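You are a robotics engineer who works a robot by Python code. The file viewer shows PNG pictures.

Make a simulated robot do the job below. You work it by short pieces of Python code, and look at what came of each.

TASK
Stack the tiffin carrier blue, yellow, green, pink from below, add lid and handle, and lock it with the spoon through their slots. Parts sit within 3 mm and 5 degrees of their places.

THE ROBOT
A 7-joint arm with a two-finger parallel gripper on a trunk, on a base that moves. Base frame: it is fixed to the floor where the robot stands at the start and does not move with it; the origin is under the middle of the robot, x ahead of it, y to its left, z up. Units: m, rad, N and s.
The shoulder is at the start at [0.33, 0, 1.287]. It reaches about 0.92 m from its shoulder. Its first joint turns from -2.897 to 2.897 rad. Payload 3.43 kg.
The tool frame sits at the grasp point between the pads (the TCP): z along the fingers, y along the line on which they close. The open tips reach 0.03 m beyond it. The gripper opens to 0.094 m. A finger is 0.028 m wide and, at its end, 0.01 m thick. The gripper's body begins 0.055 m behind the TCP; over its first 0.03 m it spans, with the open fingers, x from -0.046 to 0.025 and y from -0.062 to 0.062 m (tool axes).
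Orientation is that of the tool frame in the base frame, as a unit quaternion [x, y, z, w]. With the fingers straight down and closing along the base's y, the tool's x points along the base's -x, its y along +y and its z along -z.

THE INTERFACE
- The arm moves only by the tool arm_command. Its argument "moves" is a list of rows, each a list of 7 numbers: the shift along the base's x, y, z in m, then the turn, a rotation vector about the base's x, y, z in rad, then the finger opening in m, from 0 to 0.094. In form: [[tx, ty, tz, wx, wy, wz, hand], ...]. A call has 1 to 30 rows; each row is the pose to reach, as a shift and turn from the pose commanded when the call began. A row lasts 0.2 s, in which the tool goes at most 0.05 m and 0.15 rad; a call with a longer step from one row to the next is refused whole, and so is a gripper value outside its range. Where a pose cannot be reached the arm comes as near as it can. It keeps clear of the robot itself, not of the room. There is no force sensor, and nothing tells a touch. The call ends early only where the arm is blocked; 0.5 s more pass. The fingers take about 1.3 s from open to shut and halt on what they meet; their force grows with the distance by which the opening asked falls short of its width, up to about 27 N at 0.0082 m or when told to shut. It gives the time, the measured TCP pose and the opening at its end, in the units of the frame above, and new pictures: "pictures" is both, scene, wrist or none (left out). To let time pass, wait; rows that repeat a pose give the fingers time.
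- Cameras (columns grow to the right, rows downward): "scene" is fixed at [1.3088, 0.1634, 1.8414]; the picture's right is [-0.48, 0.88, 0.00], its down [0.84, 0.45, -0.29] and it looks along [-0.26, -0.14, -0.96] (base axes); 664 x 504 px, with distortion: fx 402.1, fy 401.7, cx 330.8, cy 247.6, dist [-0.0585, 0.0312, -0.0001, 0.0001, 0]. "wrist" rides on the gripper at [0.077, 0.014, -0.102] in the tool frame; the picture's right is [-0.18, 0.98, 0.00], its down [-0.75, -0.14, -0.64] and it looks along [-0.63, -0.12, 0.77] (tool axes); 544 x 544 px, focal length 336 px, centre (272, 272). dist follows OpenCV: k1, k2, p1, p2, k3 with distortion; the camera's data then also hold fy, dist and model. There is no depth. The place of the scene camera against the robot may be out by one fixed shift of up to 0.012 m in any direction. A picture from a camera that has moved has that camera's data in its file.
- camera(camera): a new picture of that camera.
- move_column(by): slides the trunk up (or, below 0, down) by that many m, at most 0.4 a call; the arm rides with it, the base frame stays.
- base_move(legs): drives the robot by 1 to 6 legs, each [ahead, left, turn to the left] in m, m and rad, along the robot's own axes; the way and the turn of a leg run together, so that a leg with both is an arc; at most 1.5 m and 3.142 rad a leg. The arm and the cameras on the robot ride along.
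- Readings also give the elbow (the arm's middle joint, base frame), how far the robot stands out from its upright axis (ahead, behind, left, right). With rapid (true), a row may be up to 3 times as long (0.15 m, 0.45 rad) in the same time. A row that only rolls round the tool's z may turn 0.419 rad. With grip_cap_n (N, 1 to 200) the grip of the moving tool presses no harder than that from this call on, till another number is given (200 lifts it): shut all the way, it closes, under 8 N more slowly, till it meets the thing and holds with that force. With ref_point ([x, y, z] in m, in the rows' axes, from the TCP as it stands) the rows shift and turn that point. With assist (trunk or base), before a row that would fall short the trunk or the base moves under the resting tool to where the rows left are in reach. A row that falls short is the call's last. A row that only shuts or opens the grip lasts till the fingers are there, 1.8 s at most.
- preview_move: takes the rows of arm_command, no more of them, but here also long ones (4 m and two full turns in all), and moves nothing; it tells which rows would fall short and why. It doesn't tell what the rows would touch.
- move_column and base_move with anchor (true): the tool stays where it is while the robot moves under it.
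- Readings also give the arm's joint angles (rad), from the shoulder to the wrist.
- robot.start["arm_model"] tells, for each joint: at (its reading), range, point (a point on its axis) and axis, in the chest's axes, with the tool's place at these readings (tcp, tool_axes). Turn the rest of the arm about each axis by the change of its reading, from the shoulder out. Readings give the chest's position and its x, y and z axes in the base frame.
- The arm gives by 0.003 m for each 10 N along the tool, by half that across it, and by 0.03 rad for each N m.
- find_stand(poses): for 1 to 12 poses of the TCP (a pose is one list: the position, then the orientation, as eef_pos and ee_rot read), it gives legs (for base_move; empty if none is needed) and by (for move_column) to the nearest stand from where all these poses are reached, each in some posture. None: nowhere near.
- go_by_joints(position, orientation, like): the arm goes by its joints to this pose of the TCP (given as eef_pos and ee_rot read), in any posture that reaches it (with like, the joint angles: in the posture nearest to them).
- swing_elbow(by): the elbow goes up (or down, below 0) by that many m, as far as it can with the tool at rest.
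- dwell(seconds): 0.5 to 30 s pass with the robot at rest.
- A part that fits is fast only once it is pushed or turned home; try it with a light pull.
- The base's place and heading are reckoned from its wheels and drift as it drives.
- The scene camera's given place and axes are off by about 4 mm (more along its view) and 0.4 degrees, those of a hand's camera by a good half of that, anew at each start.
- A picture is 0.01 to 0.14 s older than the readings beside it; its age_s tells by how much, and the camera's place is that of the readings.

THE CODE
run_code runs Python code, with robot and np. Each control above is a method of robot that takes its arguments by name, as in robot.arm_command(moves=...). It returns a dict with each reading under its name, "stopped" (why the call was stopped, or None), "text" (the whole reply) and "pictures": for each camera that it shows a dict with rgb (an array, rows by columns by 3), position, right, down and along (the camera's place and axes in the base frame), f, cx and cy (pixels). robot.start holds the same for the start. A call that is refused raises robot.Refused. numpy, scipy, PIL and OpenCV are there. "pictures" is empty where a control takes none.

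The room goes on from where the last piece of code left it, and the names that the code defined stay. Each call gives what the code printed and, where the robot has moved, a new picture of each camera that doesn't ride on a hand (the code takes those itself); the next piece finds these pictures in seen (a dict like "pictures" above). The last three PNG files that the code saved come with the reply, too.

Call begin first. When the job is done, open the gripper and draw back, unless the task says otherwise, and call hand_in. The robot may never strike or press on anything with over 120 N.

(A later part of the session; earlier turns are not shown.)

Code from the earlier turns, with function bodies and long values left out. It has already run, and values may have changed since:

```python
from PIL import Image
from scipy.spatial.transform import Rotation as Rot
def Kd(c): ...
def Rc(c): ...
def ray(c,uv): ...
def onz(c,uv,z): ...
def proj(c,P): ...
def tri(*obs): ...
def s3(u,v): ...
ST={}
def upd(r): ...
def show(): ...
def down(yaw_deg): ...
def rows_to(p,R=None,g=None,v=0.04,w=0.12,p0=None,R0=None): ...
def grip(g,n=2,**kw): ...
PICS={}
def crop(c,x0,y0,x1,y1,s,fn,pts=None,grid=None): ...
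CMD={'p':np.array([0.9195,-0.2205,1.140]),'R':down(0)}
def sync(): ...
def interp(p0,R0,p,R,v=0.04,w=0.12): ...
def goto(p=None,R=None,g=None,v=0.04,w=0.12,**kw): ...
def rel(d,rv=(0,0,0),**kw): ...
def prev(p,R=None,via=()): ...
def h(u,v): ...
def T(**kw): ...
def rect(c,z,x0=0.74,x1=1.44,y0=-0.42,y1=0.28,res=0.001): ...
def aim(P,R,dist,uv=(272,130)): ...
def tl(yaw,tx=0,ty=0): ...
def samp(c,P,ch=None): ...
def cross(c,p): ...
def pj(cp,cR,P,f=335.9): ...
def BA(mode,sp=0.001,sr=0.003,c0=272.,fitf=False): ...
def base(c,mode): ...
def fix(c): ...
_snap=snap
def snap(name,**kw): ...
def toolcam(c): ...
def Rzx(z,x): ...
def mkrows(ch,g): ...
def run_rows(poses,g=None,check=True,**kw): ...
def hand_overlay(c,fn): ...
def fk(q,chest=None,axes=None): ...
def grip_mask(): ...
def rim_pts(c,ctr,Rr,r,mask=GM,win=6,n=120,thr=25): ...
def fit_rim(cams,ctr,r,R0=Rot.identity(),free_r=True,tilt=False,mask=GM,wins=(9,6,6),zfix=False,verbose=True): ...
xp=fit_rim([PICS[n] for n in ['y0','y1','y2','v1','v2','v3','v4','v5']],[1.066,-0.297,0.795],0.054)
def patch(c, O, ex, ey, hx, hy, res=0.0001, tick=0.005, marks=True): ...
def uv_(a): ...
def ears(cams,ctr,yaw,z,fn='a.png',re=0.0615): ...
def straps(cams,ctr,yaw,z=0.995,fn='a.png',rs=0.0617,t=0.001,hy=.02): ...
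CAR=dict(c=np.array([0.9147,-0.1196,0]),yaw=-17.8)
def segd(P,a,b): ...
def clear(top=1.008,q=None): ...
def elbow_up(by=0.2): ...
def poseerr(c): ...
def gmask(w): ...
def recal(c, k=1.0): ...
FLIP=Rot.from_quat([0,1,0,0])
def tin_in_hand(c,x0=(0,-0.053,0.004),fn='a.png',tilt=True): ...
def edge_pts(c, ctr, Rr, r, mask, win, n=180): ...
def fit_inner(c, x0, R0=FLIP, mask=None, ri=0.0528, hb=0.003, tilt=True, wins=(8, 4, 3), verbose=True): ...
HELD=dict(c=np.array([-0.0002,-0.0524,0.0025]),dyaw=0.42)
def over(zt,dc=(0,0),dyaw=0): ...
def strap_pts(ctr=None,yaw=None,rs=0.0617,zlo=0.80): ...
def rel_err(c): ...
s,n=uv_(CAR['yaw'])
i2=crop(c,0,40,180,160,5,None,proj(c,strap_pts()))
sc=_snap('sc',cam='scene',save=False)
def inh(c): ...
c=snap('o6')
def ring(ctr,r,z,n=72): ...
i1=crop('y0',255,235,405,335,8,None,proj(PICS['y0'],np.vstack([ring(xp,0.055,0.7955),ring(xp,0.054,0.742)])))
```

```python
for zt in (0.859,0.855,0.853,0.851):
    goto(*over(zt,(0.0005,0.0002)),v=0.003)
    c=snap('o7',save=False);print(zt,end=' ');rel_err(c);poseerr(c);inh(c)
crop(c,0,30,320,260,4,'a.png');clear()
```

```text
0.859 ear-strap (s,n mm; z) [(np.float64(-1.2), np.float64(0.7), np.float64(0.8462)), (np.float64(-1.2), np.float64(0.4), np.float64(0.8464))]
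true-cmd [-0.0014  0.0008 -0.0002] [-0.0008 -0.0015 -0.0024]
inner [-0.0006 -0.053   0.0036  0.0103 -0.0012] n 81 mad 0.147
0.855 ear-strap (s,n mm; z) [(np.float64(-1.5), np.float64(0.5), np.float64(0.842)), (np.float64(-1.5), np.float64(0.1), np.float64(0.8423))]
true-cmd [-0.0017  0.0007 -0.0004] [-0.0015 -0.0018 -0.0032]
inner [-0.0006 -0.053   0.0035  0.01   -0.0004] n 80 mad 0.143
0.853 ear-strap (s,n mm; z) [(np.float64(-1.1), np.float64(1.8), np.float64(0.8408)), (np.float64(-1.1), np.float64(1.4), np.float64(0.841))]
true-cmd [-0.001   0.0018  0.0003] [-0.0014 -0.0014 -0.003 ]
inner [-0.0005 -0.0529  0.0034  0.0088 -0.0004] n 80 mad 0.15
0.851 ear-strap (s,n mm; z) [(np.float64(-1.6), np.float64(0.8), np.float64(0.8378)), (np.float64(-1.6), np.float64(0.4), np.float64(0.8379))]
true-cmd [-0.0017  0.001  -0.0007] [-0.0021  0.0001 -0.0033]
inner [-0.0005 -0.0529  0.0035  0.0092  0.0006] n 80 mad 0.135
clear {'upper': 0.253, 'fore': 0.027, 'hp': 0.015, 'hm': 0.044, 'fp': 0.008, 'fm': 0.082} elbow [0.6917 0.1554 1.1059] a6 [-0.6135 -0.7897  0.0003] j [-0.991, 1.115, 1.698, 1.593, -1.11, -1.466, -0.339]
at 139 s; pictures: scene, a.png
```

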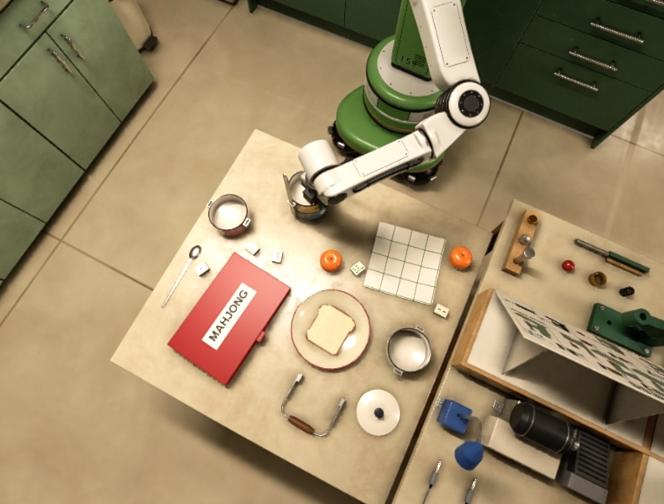

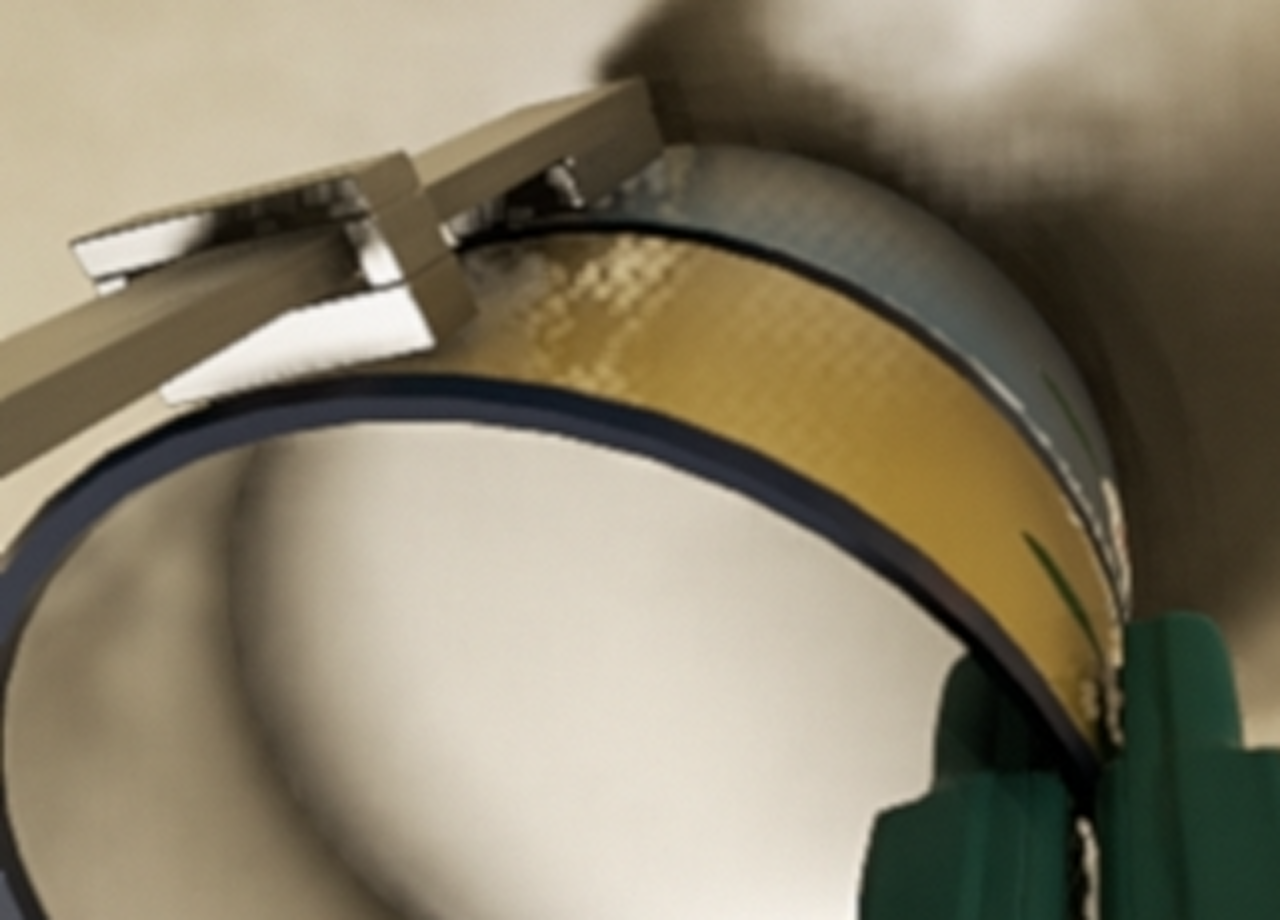

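```python
x0=inh(c)
for zt in (0.849,0.847,0.845,0.843):
    goto(*over(zt,(0.0012,0.0)),v=0.002)
    c=snap('o7',save=False);print(zt,end=' ');rel_err(c);poseerr(c);x=inh(c)
    if c['P'][2]-zt>0.0012 or abs(x[2]-x0[2])>0.0006 or abs(x[3]-x0[3])>0.008: break
crop(c,0,30,320,260,4,'a.png');clear()
```

```text
inner [-0.0005 -0.0529  0.0035  0.0092  0.0006] n 80 mad 0.135
0.849 ear-strap (s,n mm; z) [(np.float64(-1.3), np.float64(1.2), np.float64(0.8378)), (np.float64(-1.3), np.float64(0.8), np.float64(0.8379))]
true-cmd [-0.0019  0.0017  0.0012] [-0.002   0.0006 -0.0031]
inner [-0.0006 -0.053   0.0035  0.0095  0.0005] n 80 mad 0.12
clear {'upper': 0.254, 'fore': 0.028, 'hp': 0.015, 'hm': 0.045, 'fp': 0.009, 'fm': 0.082} elbow [0.6934 0.1563 1.1097] a6 [-0.6165 -0.7874  0.0007] j [-0.988, 1.127, 1.709, 1.59, -1.122, -1.456, -0.344]
at 140 s; pictures: scene, a.png
```

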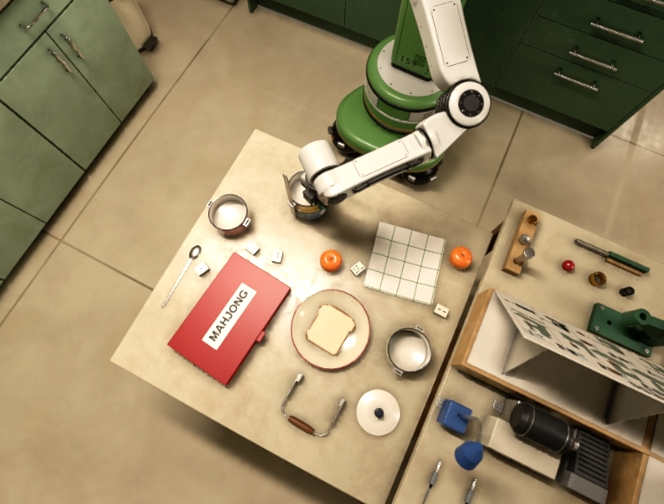

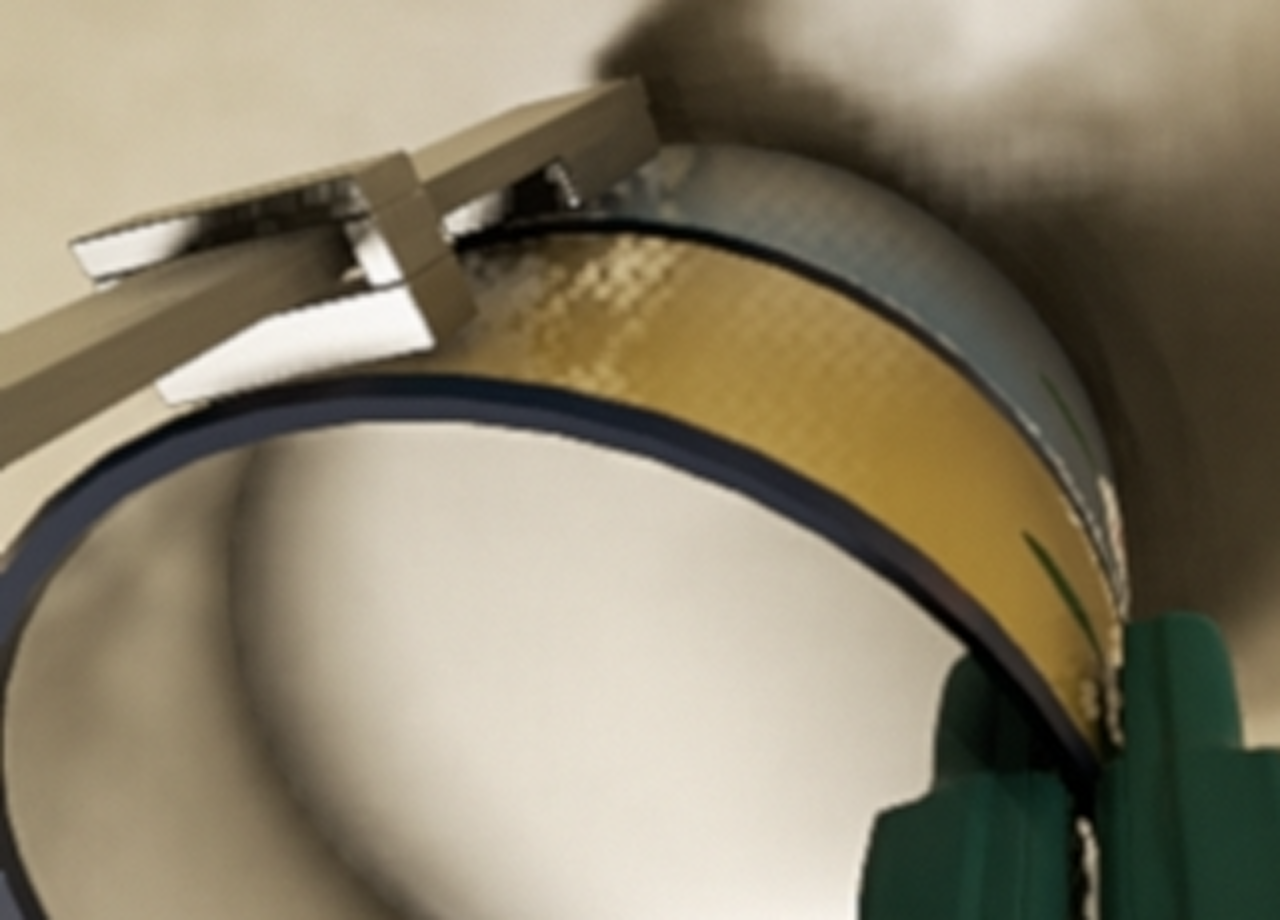

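```python
cprev=c
goto(*over(0.847,(0.0012,0.0)),v=0.002)
c=snap('o8',save=False);rel_err(c);poseerr(c);x=inh(c)
d=np.dstack([cprev['rgb'].mean(2),c['rgb'].mean(2),c['rgb'].mean(2)]).astype(np.uint8)
crop(dict(rgb=d),0,30,544,330,3,'a.png');
```

```text
err [-0.0022  0.002   0.0035] [-0.002   0.0003 -0.0034]
ear-strap (s,n mm; z) [(np.float64(-0.1), np.float64(0.7), np.float64(0.8383)), (np.float64(-0.1), np.float64(0.3), np.float64(0.8383))]
true-cmd [-0.0009  0.0008  0.0038] [-0.0007  0.0005 -0.0039]
inner [-0.0005 -0.053   0.0036  0.0104  0.0012] n 80 mad 0.152
at 141 s; pictures: scene, a.png
```

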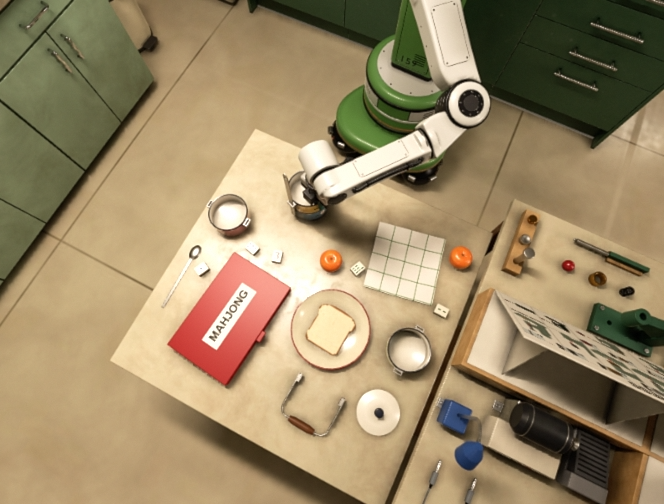

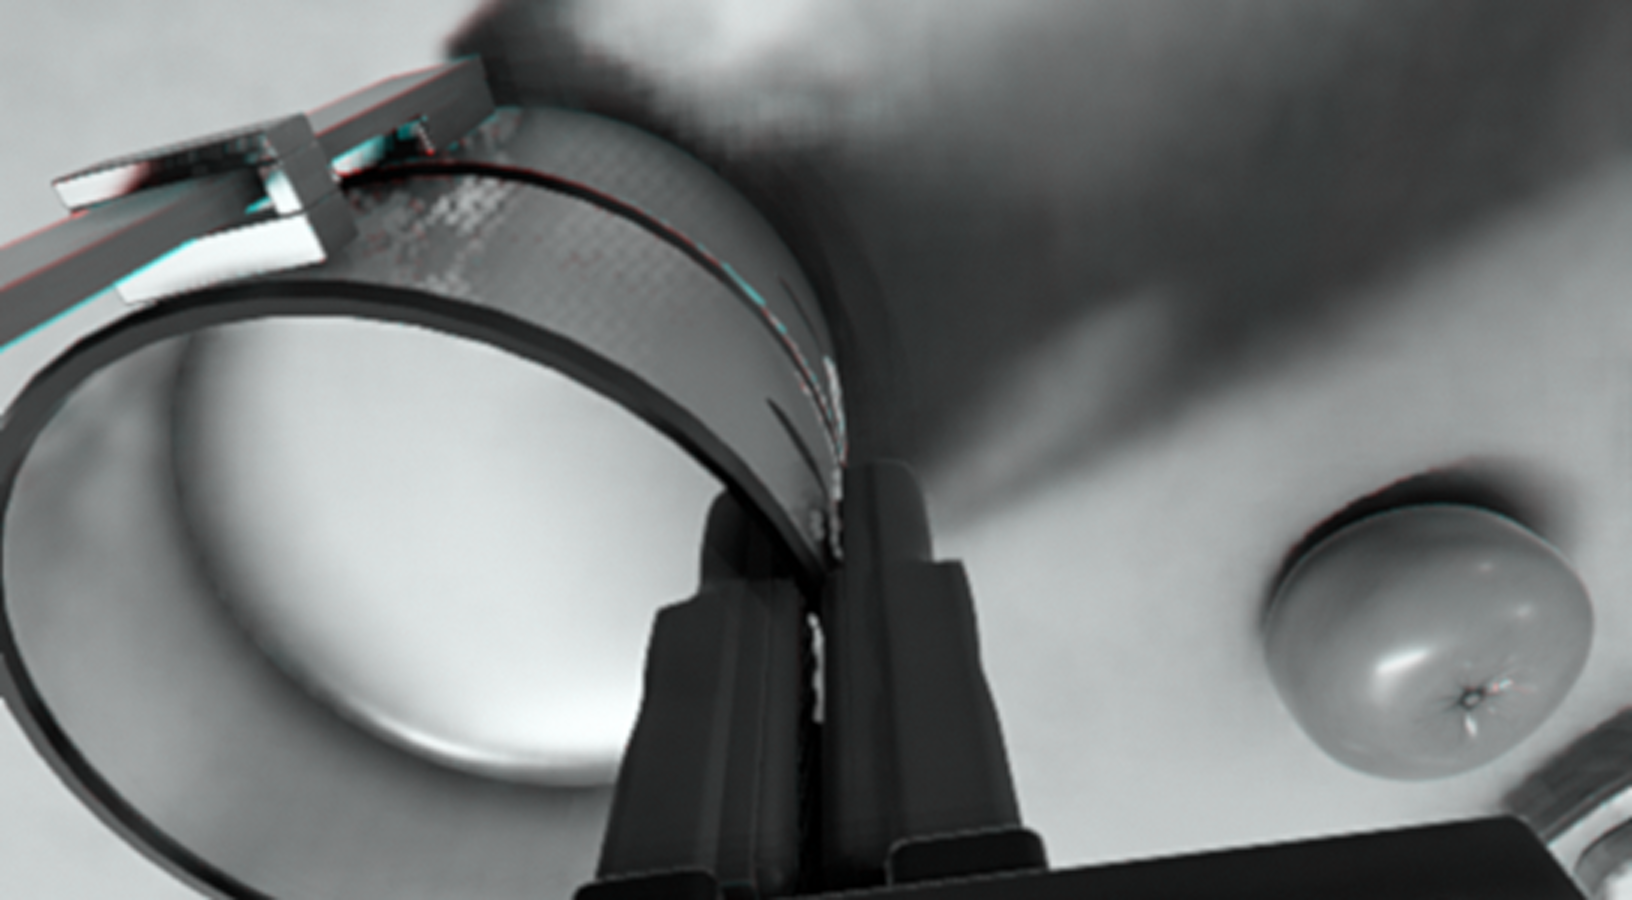

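```python
goto(*over(0.850,(0.0008,0.0)),v=0.003)
grip(0.022);print(ST['w'])
goto(*over(0.90),v=0.012)
goto(*over(1.075),v=0.03)
grip(0.094)
c=snap('t0');poseerr(c)
x=fit_rim([c],[0.9147,-0.1196,0.846],0.054,free_r=False)
crop(c,60,0,330,300,4,'a.png',proj(c,strap_pts(zlo=0.85)));
```

```text
0.022
true-cmd [ 0.0024  0.0013 -0.0018] [-0.0025  0.0004 -0.0036]
rim [ 0.9148 -0.115   0.8641  0.054   0.     -0.    ] n [48] mad 0.3950431886230382
at 148 s; pictures: scene, t0.png, a.png
```

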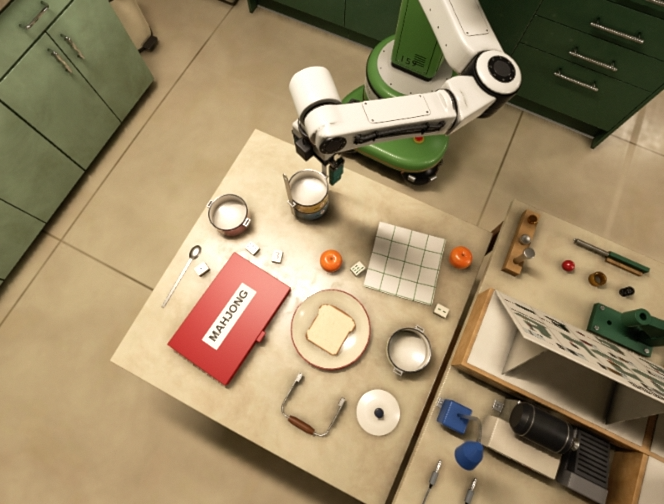

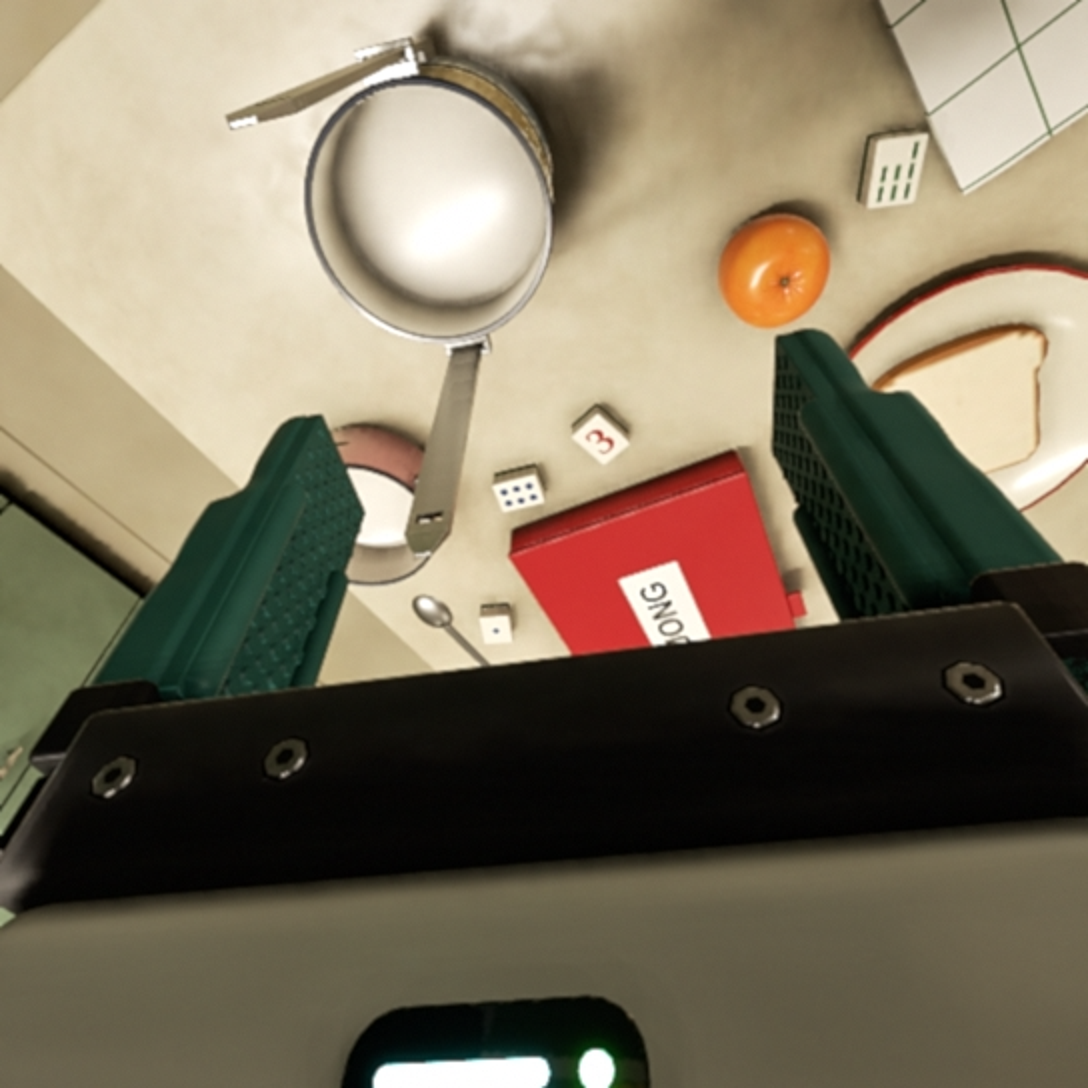

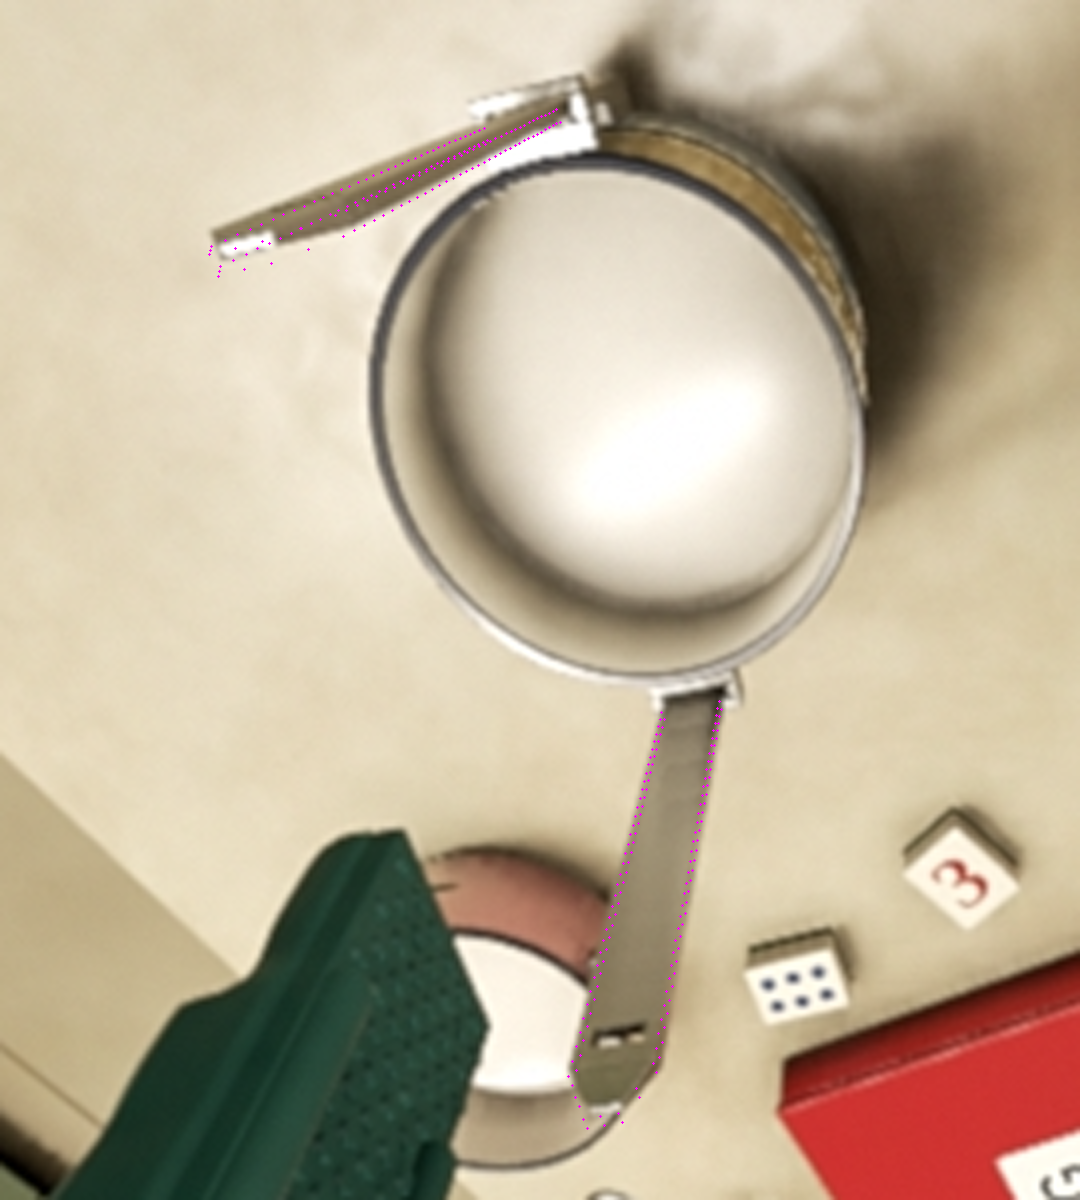

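```python
CAR['c']=CAR['c']-0.0003*uv_(CAR['yaw'])[0]
goto([0.93,-0.04,1.11],down(0))
def bmove(legs,**kw):
    r=upd(robot.base_move(legs=legs,**kw));upd(robot.dwell(seconds=0.5));sync()
    CMD['R']=ST['R'];show();print(ST['r']['stands out']);return r
bmove([[0.16,0.16,0]])
goto([1.08,0.18,1.10],down(60));c=snap('n0');poseerr(c);recal(c,0.7)
goto([1.13,0.24,1.05],down(0));c=snap('n1');poseerr(c);show()
```

```text
t 151.9 p [1.0904 0.1089 1.1095] q [ 0.012   0.9999 -0.001   0.001 ] w 0.0938 
 j [-1.007, 1.433, 1.33, 1.751, -1.475, -1.829, -0.709] elbow [0.8698, 0.3405, 1.236] base [0.3056, 0.0579, -0.018] chest [0.637, 0.0547, 1.274]
[0.875, 0.45, 0.372, 0.331]
true-cmd [ 0.0004  0.0011 -0.0041] [ 0.0001 -0.0013  0.0007]
true-cmd [-0.0016  0.0005  0.0006] [-0.0015 -0.0024  0.0029]
t 158.0 p [1.1286 0.2407 1.0506] q [-0.002  1.    -0.001  0.001] w 0.0938 
 j [-1.15, 1.417, 1.436, 1.48, -1.403, -1.688, -0.328] elbow [0.8254, 0.3693, 1.2218] base [0.3055, 0.0578, -0.018] chest [0.6368, 0.0551, 1.275]
at 158 s; pictures: scene, n0.png, n1.png
```

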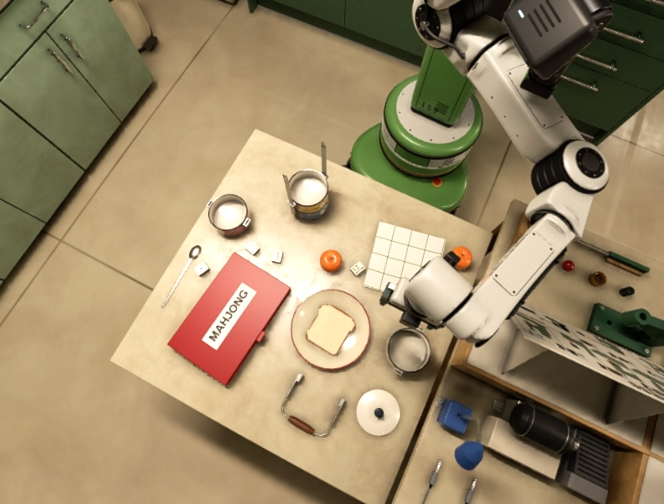

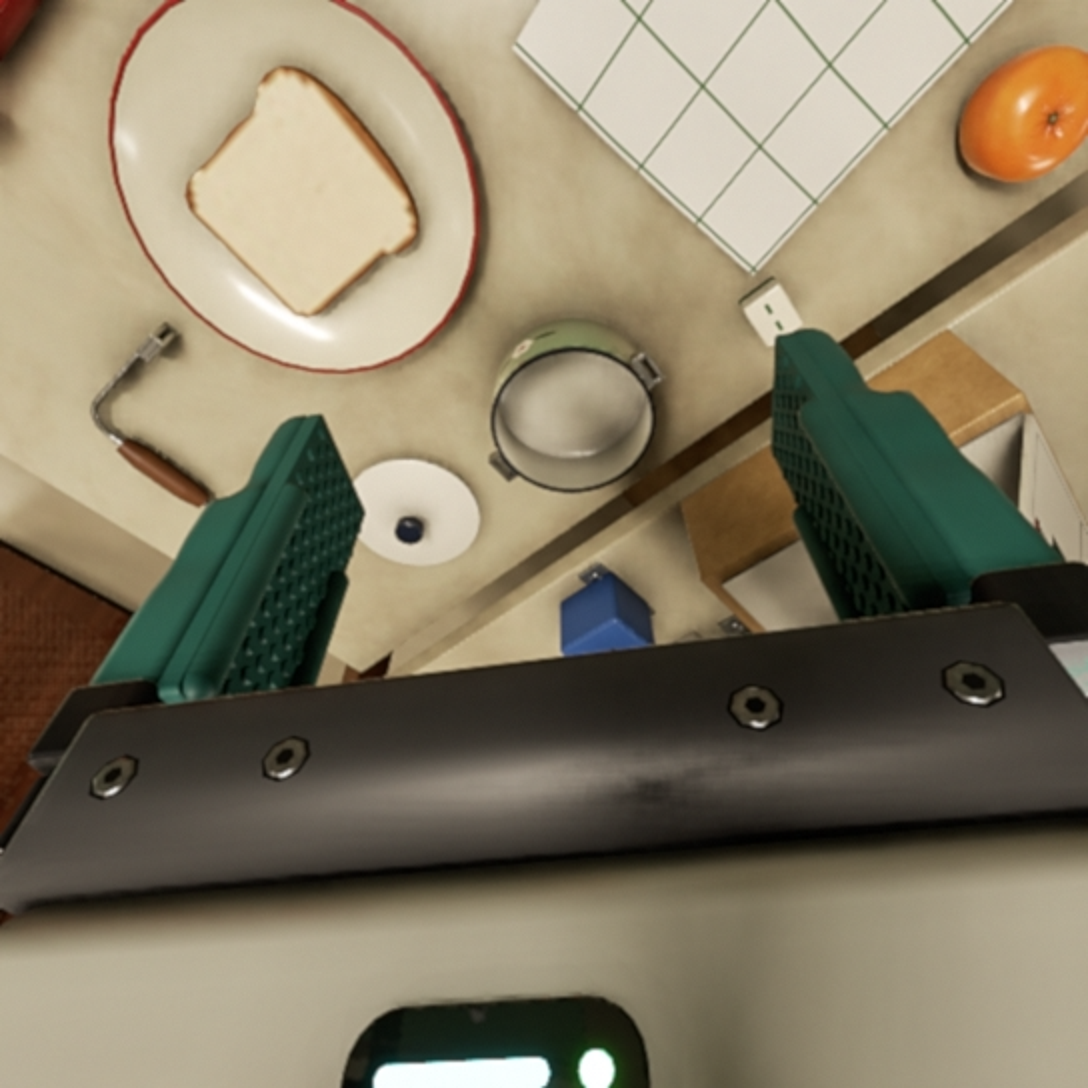

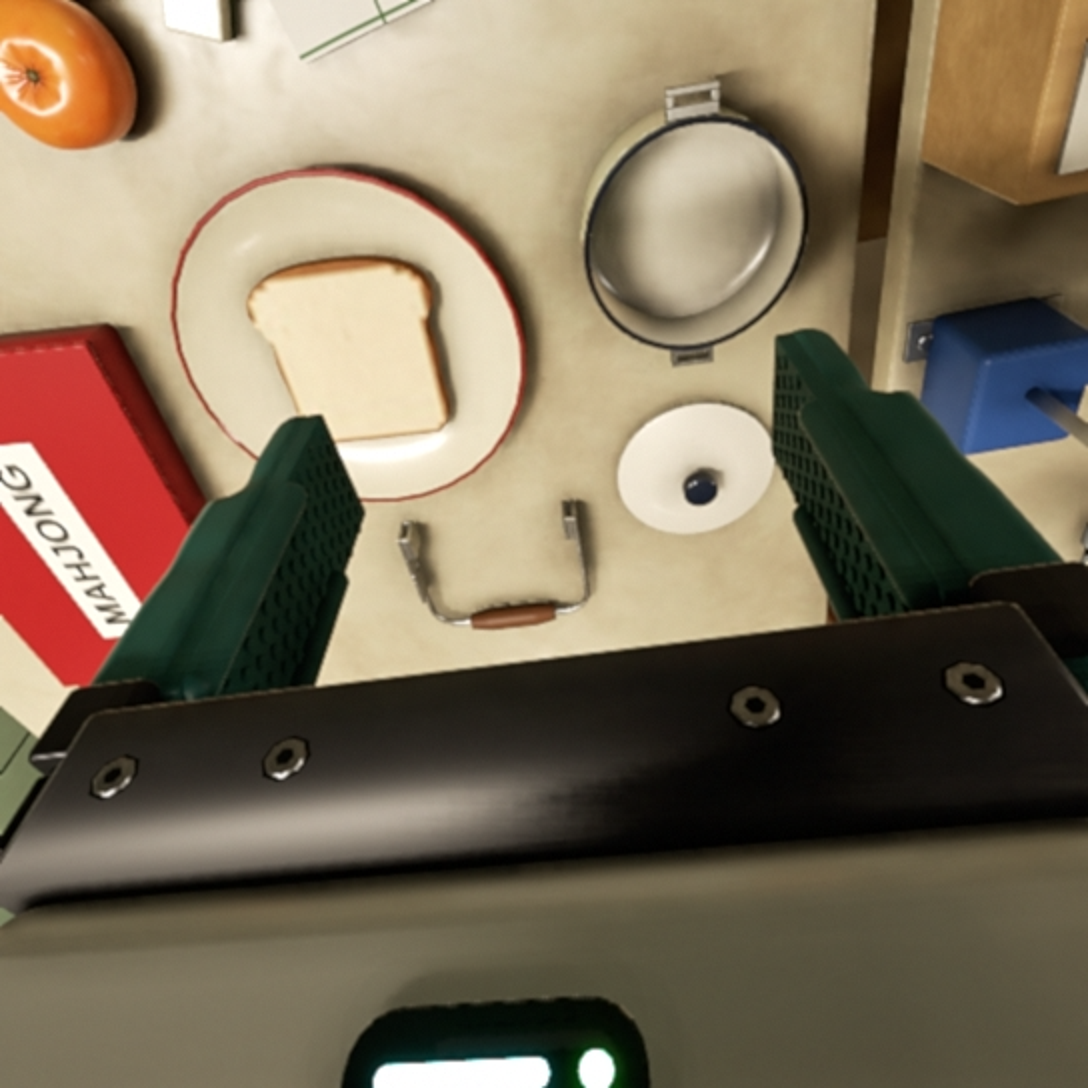

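```python
xg=fit_rim([PICS['n0'],PICS['n1']],[1.165,0.315,0.794],0.054,free_r=False)
goto([1.16,0.27,0.98],down(-90),w=0.2);c=snap('n2',save=False);poseerr(c);show()
goto([1.16,0.27,0.92],down(-180),w=0.2);c=snap('n3');poseerr(c);show()
xg=fit_rim([PICS[k] for k in ['n0','n1','n2','n3']],xg[:3],0.054,free_r=False)
ears([PICS[k] for k in ['n0','n1','n2','n3']],xg,-1,xg[2]-0.005)
```

```text
rim [ 1.1665  0.3091  0.7967  0.054  -0.      0.    ] n [112, 114] mad 0.3186109795776785
Traceback (most recent call last):
  File "code34", line 3, in <module>
    goto([1.16,0.27,0.98],down(-90),w=0.2);c=snap('n2',save=False);poseerr(c);show()
    ~~~~^^^^^^^^^^^^^^^^^^^^^^^^^^^^^^^^^^
  File "code6", line 25, in goto
    return run_rows(ps,g,**kw)
  File "code15", line 12, in run_rows
    r=upd(robot.arm_command(moves=rows,**kw))
          ~~~~~~~~~~~~~~~~~^^^^^^^^^^^^^^^^^
Refused: row 1 steps farther than a row can; nothing moved
at 158 s; pictures: scene
```

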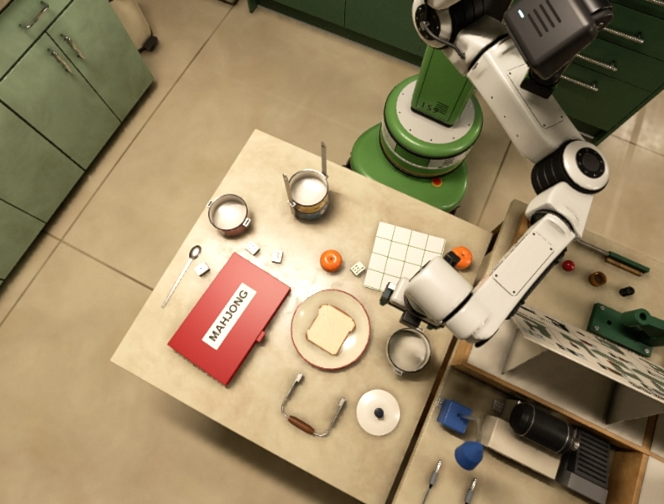

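```python
goto([1.16,0.27,0.98],down(-90));c=snap('n2',save=False);poseerr(c);show()
goto([1.16,0.27,0.92],down(-179));c=snap('n3');poseerr(c);show()
xg=fit_rim([PICS[k] for k in ['n0','n1','n2','n3']],xg[:3],0.054,free_r=False)
ears([PICS[k] for k in ['n0','n1','n2','n3']],xg,-1,xg[2]-0.005)
```

```text
true-cmd [-0.0019  0.0013  0.0013] [ 0.0004 -0.0013  0.0033]
t 161.9 p [1.1576 0.2711 0.9817] q [0.7061 0.7081 0.001  0.    ] w 0.0938 
 j [-1.103, 1.396, 1.557, 1.274, -1.398, -1.532, 1.375] elbow [0.8429, 0.3589, 1.2052] base [0.3055, 0.0578, -0.018] chest [0.637, 0.0545, 1.271]
true-cmd [-0.0012  0.0011  0.0026] [ 0.0019 -0.0002  0.0058]
t 165.6 p [1.158  0.2706 0.9229] q [ 0.9999  0.011   0.     -0.001 ] w 0.0938 
 j [-1.084, 1.36, 1.681, 1.211, -1.407, -1.395, 2.946] elbow [0.8455, 0.3528, 1.1926] base [0.3055, 0.0578, -0.018] chest [0.6368, 0.0545, 1.2729]
rim [ 1.1666  0.3093  0.7949  0.054  -0.     -0.    ] n [110, 114, 84, 114] mad 0.5371265887225523
at 166 s; pictures: scene, n3.png, a.png
```

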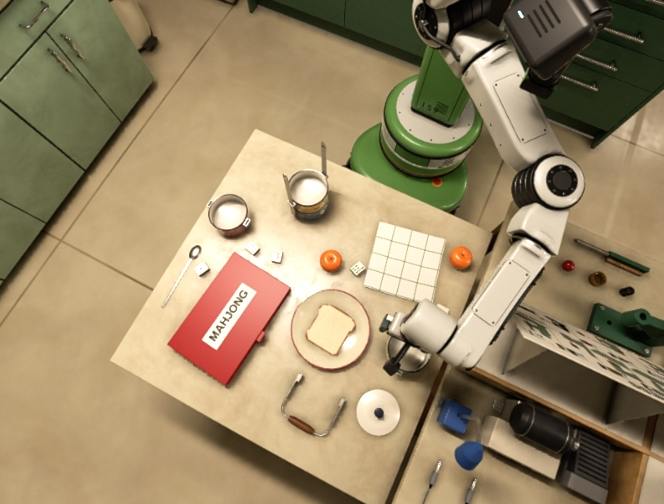

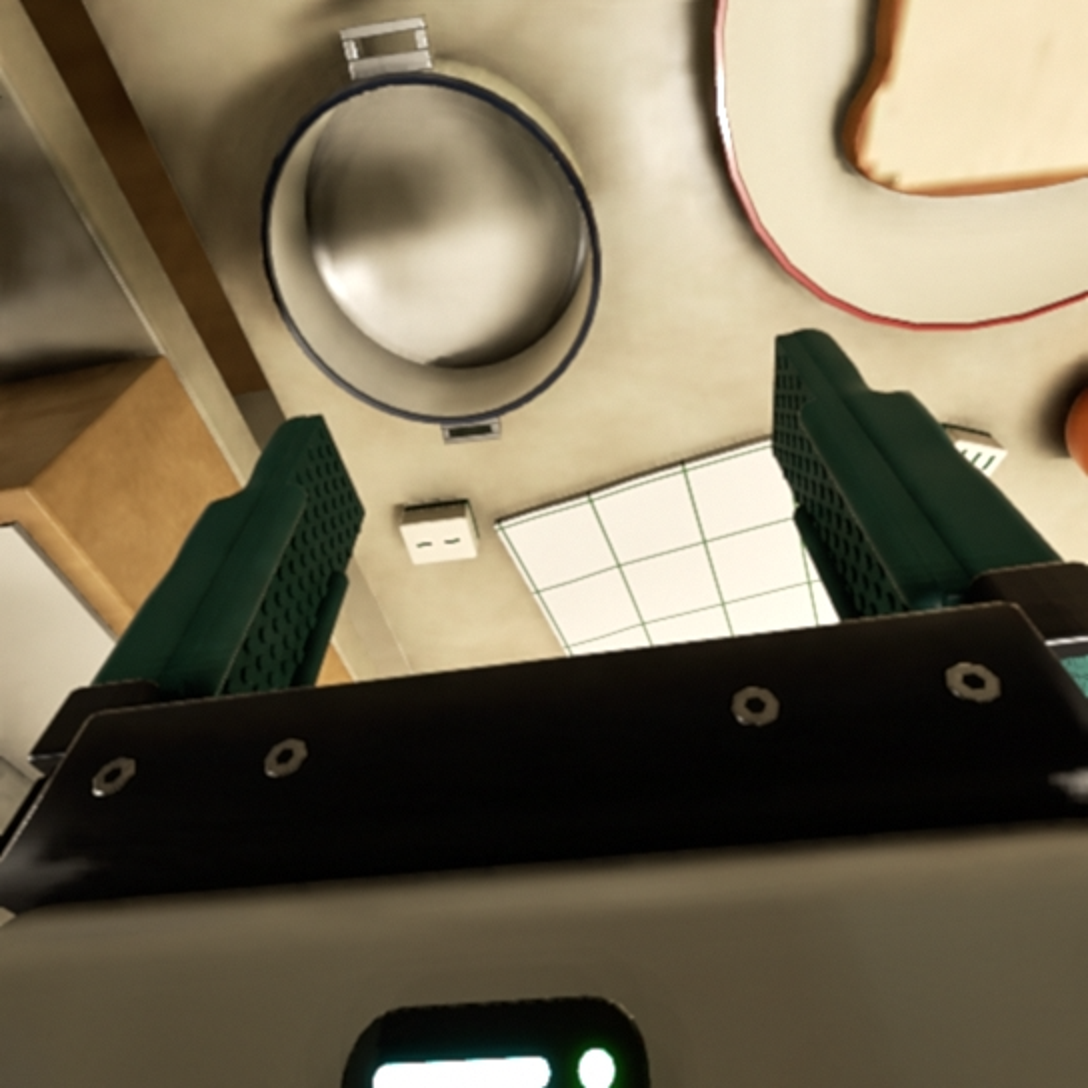

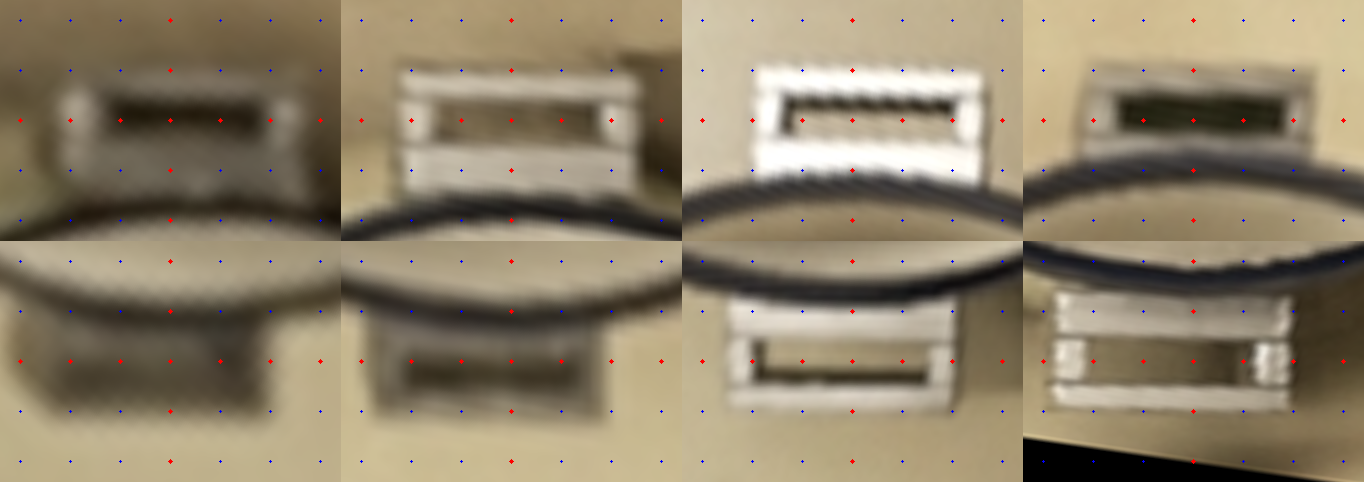

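```python
recal(PICS['n3'],0.8)
def gpose(ctr,yaw,z):
    R=down(yaw);p=np.array([ctr[0],ctr[1],0])+R.apply([0,0.0524,0]);p[2]=z;return p,R
for yw in (-182.3,-179,-176):
    print(yw);prev(*gpose(xg,yw,0.798),via=[gpose(xg,yw,0.87)])
```

```text
-182.3
would fall short: row 2 (row 2: joint 7 at its end (1 is at the shoulder); short by 0.063 m and 0.0 rad; another posture of the arm reaches the last pose; with assist the robot looks for a place from which the rows are in reach)
-179
would fall short: row 2 (row 2: joint 7 at its end (1 is at the shoulder); short by 0.013 m and 0.017 rad; another posture of the arm reaches the last pose; with assist the robot looks for a place from which the rows are in reach)
-176
every row is in reach
at 166 s; pictures: scene
```

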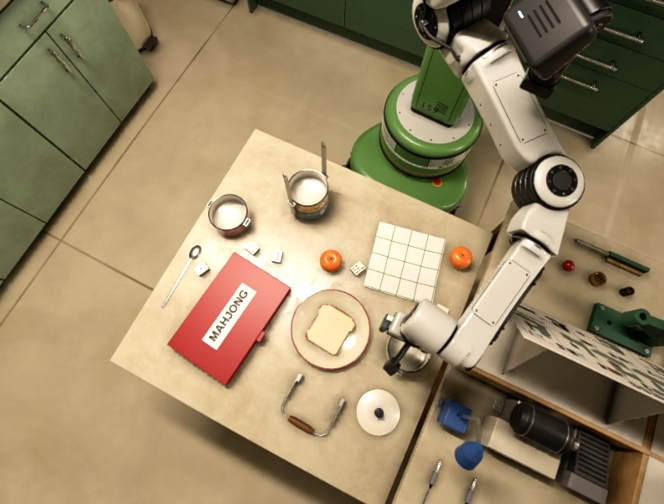

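```python
GYAW=-174
goto(*gpose(xg,GYAW,0.87),g=0.03,v=0.02)
c=snap('n4',save=False);poseerr(c);recal(c,0.7)
x=fit_rim([c],xg[:3],0.054,free_r=False,mask=gmask(c['w']))
goto(*gpose(xg,GYAW,0.82),v=0.015)
goto(*gpose(xg,GYAW,0.798),v=0.008)
c=snap('n5');poseerr(c);show()
x=inh(c)
```

```text
true-cmd [ 0.0005  0.0004 -0.0013] [-0.      0.0032 -0.0035]
rim [ 1.166   0.31    0.7944  0.054  -0.     -0.    ] n [96] mad 0.3212566398661378
true-cmd [ 0.0014  0.0003 -0.0009] [ 0.0023 -0.0026 -0.0037]
t 170.6 p [1.173  0.2574 0.7967] q [ 0.9987  0.05    0.001  -0.001 ] w 0.0298 
 j [-0.956, 1.168, 1.714, 0.934, -1.314, -1.223, 2.971] elbow [0.8662, 0.3083, 1.1244] base [0.3055, 0.0578, -0.018] chest [0.6369, 0.0545, 1.2726]
inner [-0.0002 -0.0518  0.0009 -0.0048  0.0116] n 98 mad 0.208
at 171 s; pictures: scene, n5.png
```

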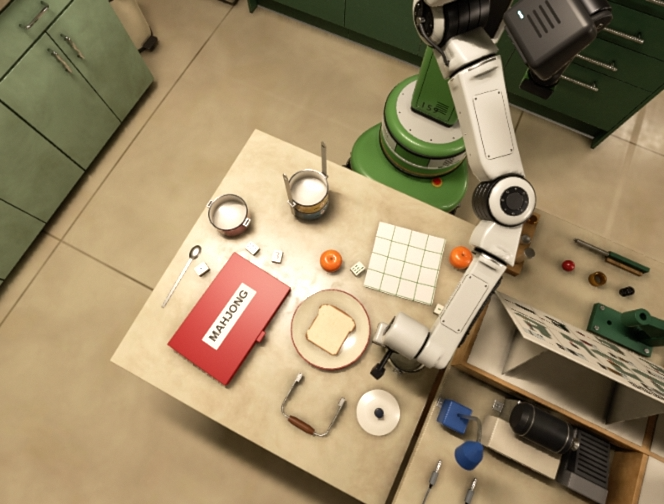

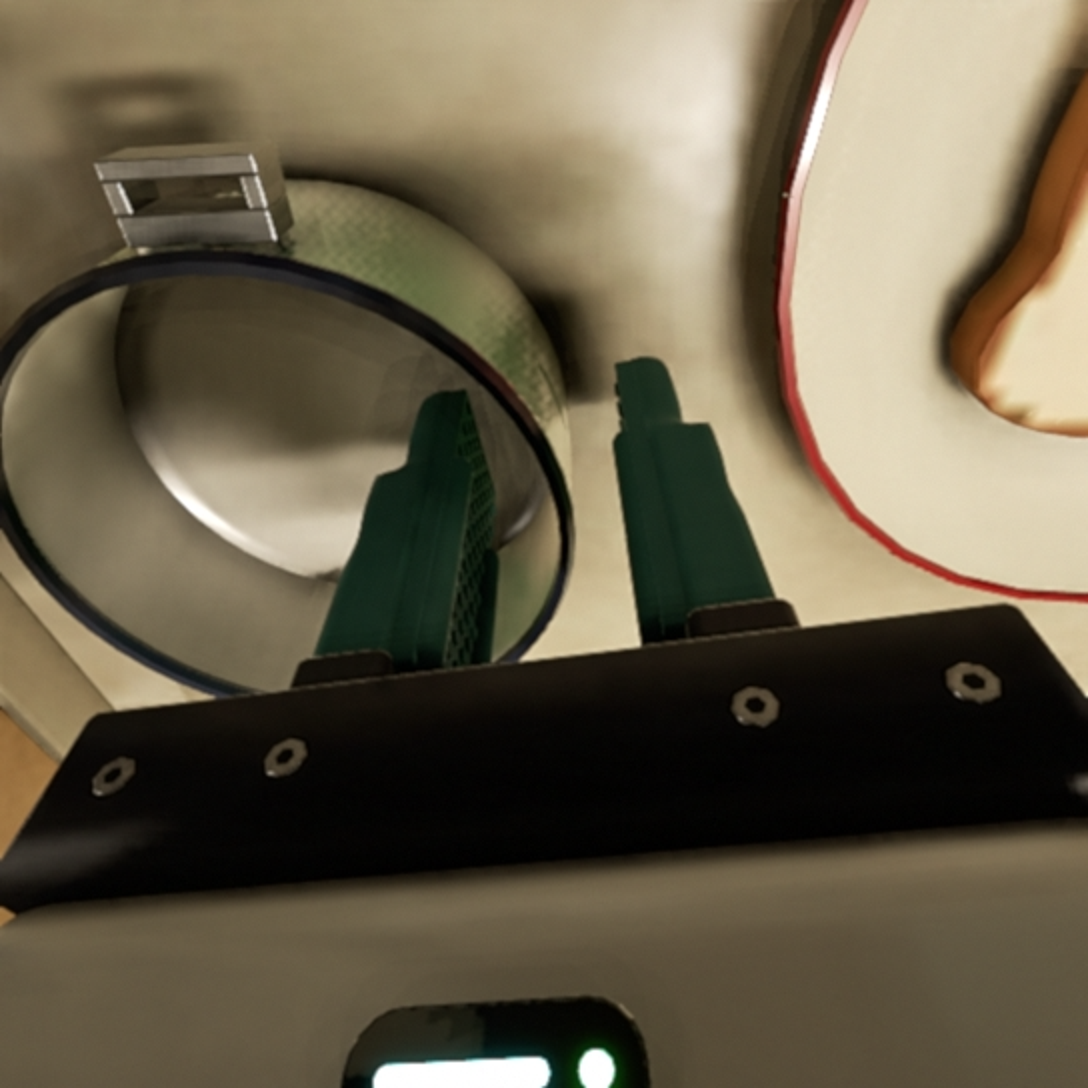

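```python
grip(0.012);grip(0.0);print(ST['w'])
c=snap('n6',save=False);inh(c)
rel([0,0,0.05],v=0.015);rel([0,0,0.10],v=0.03)
c=snap('n7');x=inh(c);print(ST['w'])
def ear_patch(c,ctr,dyaw,fn='a.png'):
    Rr=FLIP*Rot.from_euler('z',dyaw,degrees=True);ex,ey,ez=Rr.as_matrix().T
    im=patch(toolcam(c),np.array(ctr)-ez*0.0064-ex*0.0617,ey,ex,.017,.012,res=0.00005)
    if fn: Image.fromarray(im).save(fn)
    return im
xt,e,f=fit_inner(toolcam(c),[0,-0.0524,0.003,0,0],mask=gmask(c['w']),tilt=False)
xy_,e,f=fit_inner(toolcam(PICS['o1']),[0,-0.0524,0.003,0,0],mask=gmask(c['w']),tilt=False)
Image.fromarray(np.hstack([ear_patch(PICS['o1'],xy_[:3],0.42,None),ear_patch(c,xt[:3],-8.3,None)])).save('a.png')
```

```text
0.0073
inner [-0.0001 -0.0516 -0.0006 -0.0026  0.0166] n 56 mad 0.175
err [-0.0025 -0.0013  0.0032] [-0.0019 -0.0021 -0.0047]
inner [-0.0013 -0.0546  0.0059 -0.0094 -0.01  ] n 71 mad 0.297
0.0073
inner [-0.0015 -0.0547  0.0064 -0.     -0.    ] n 66 mad 0.285
inner [-0.0003 -0.0523  0.0025  0.      0.    ] n 80 mad 0.131
at 176 s; pictures: scene, n7.png, a.png
```

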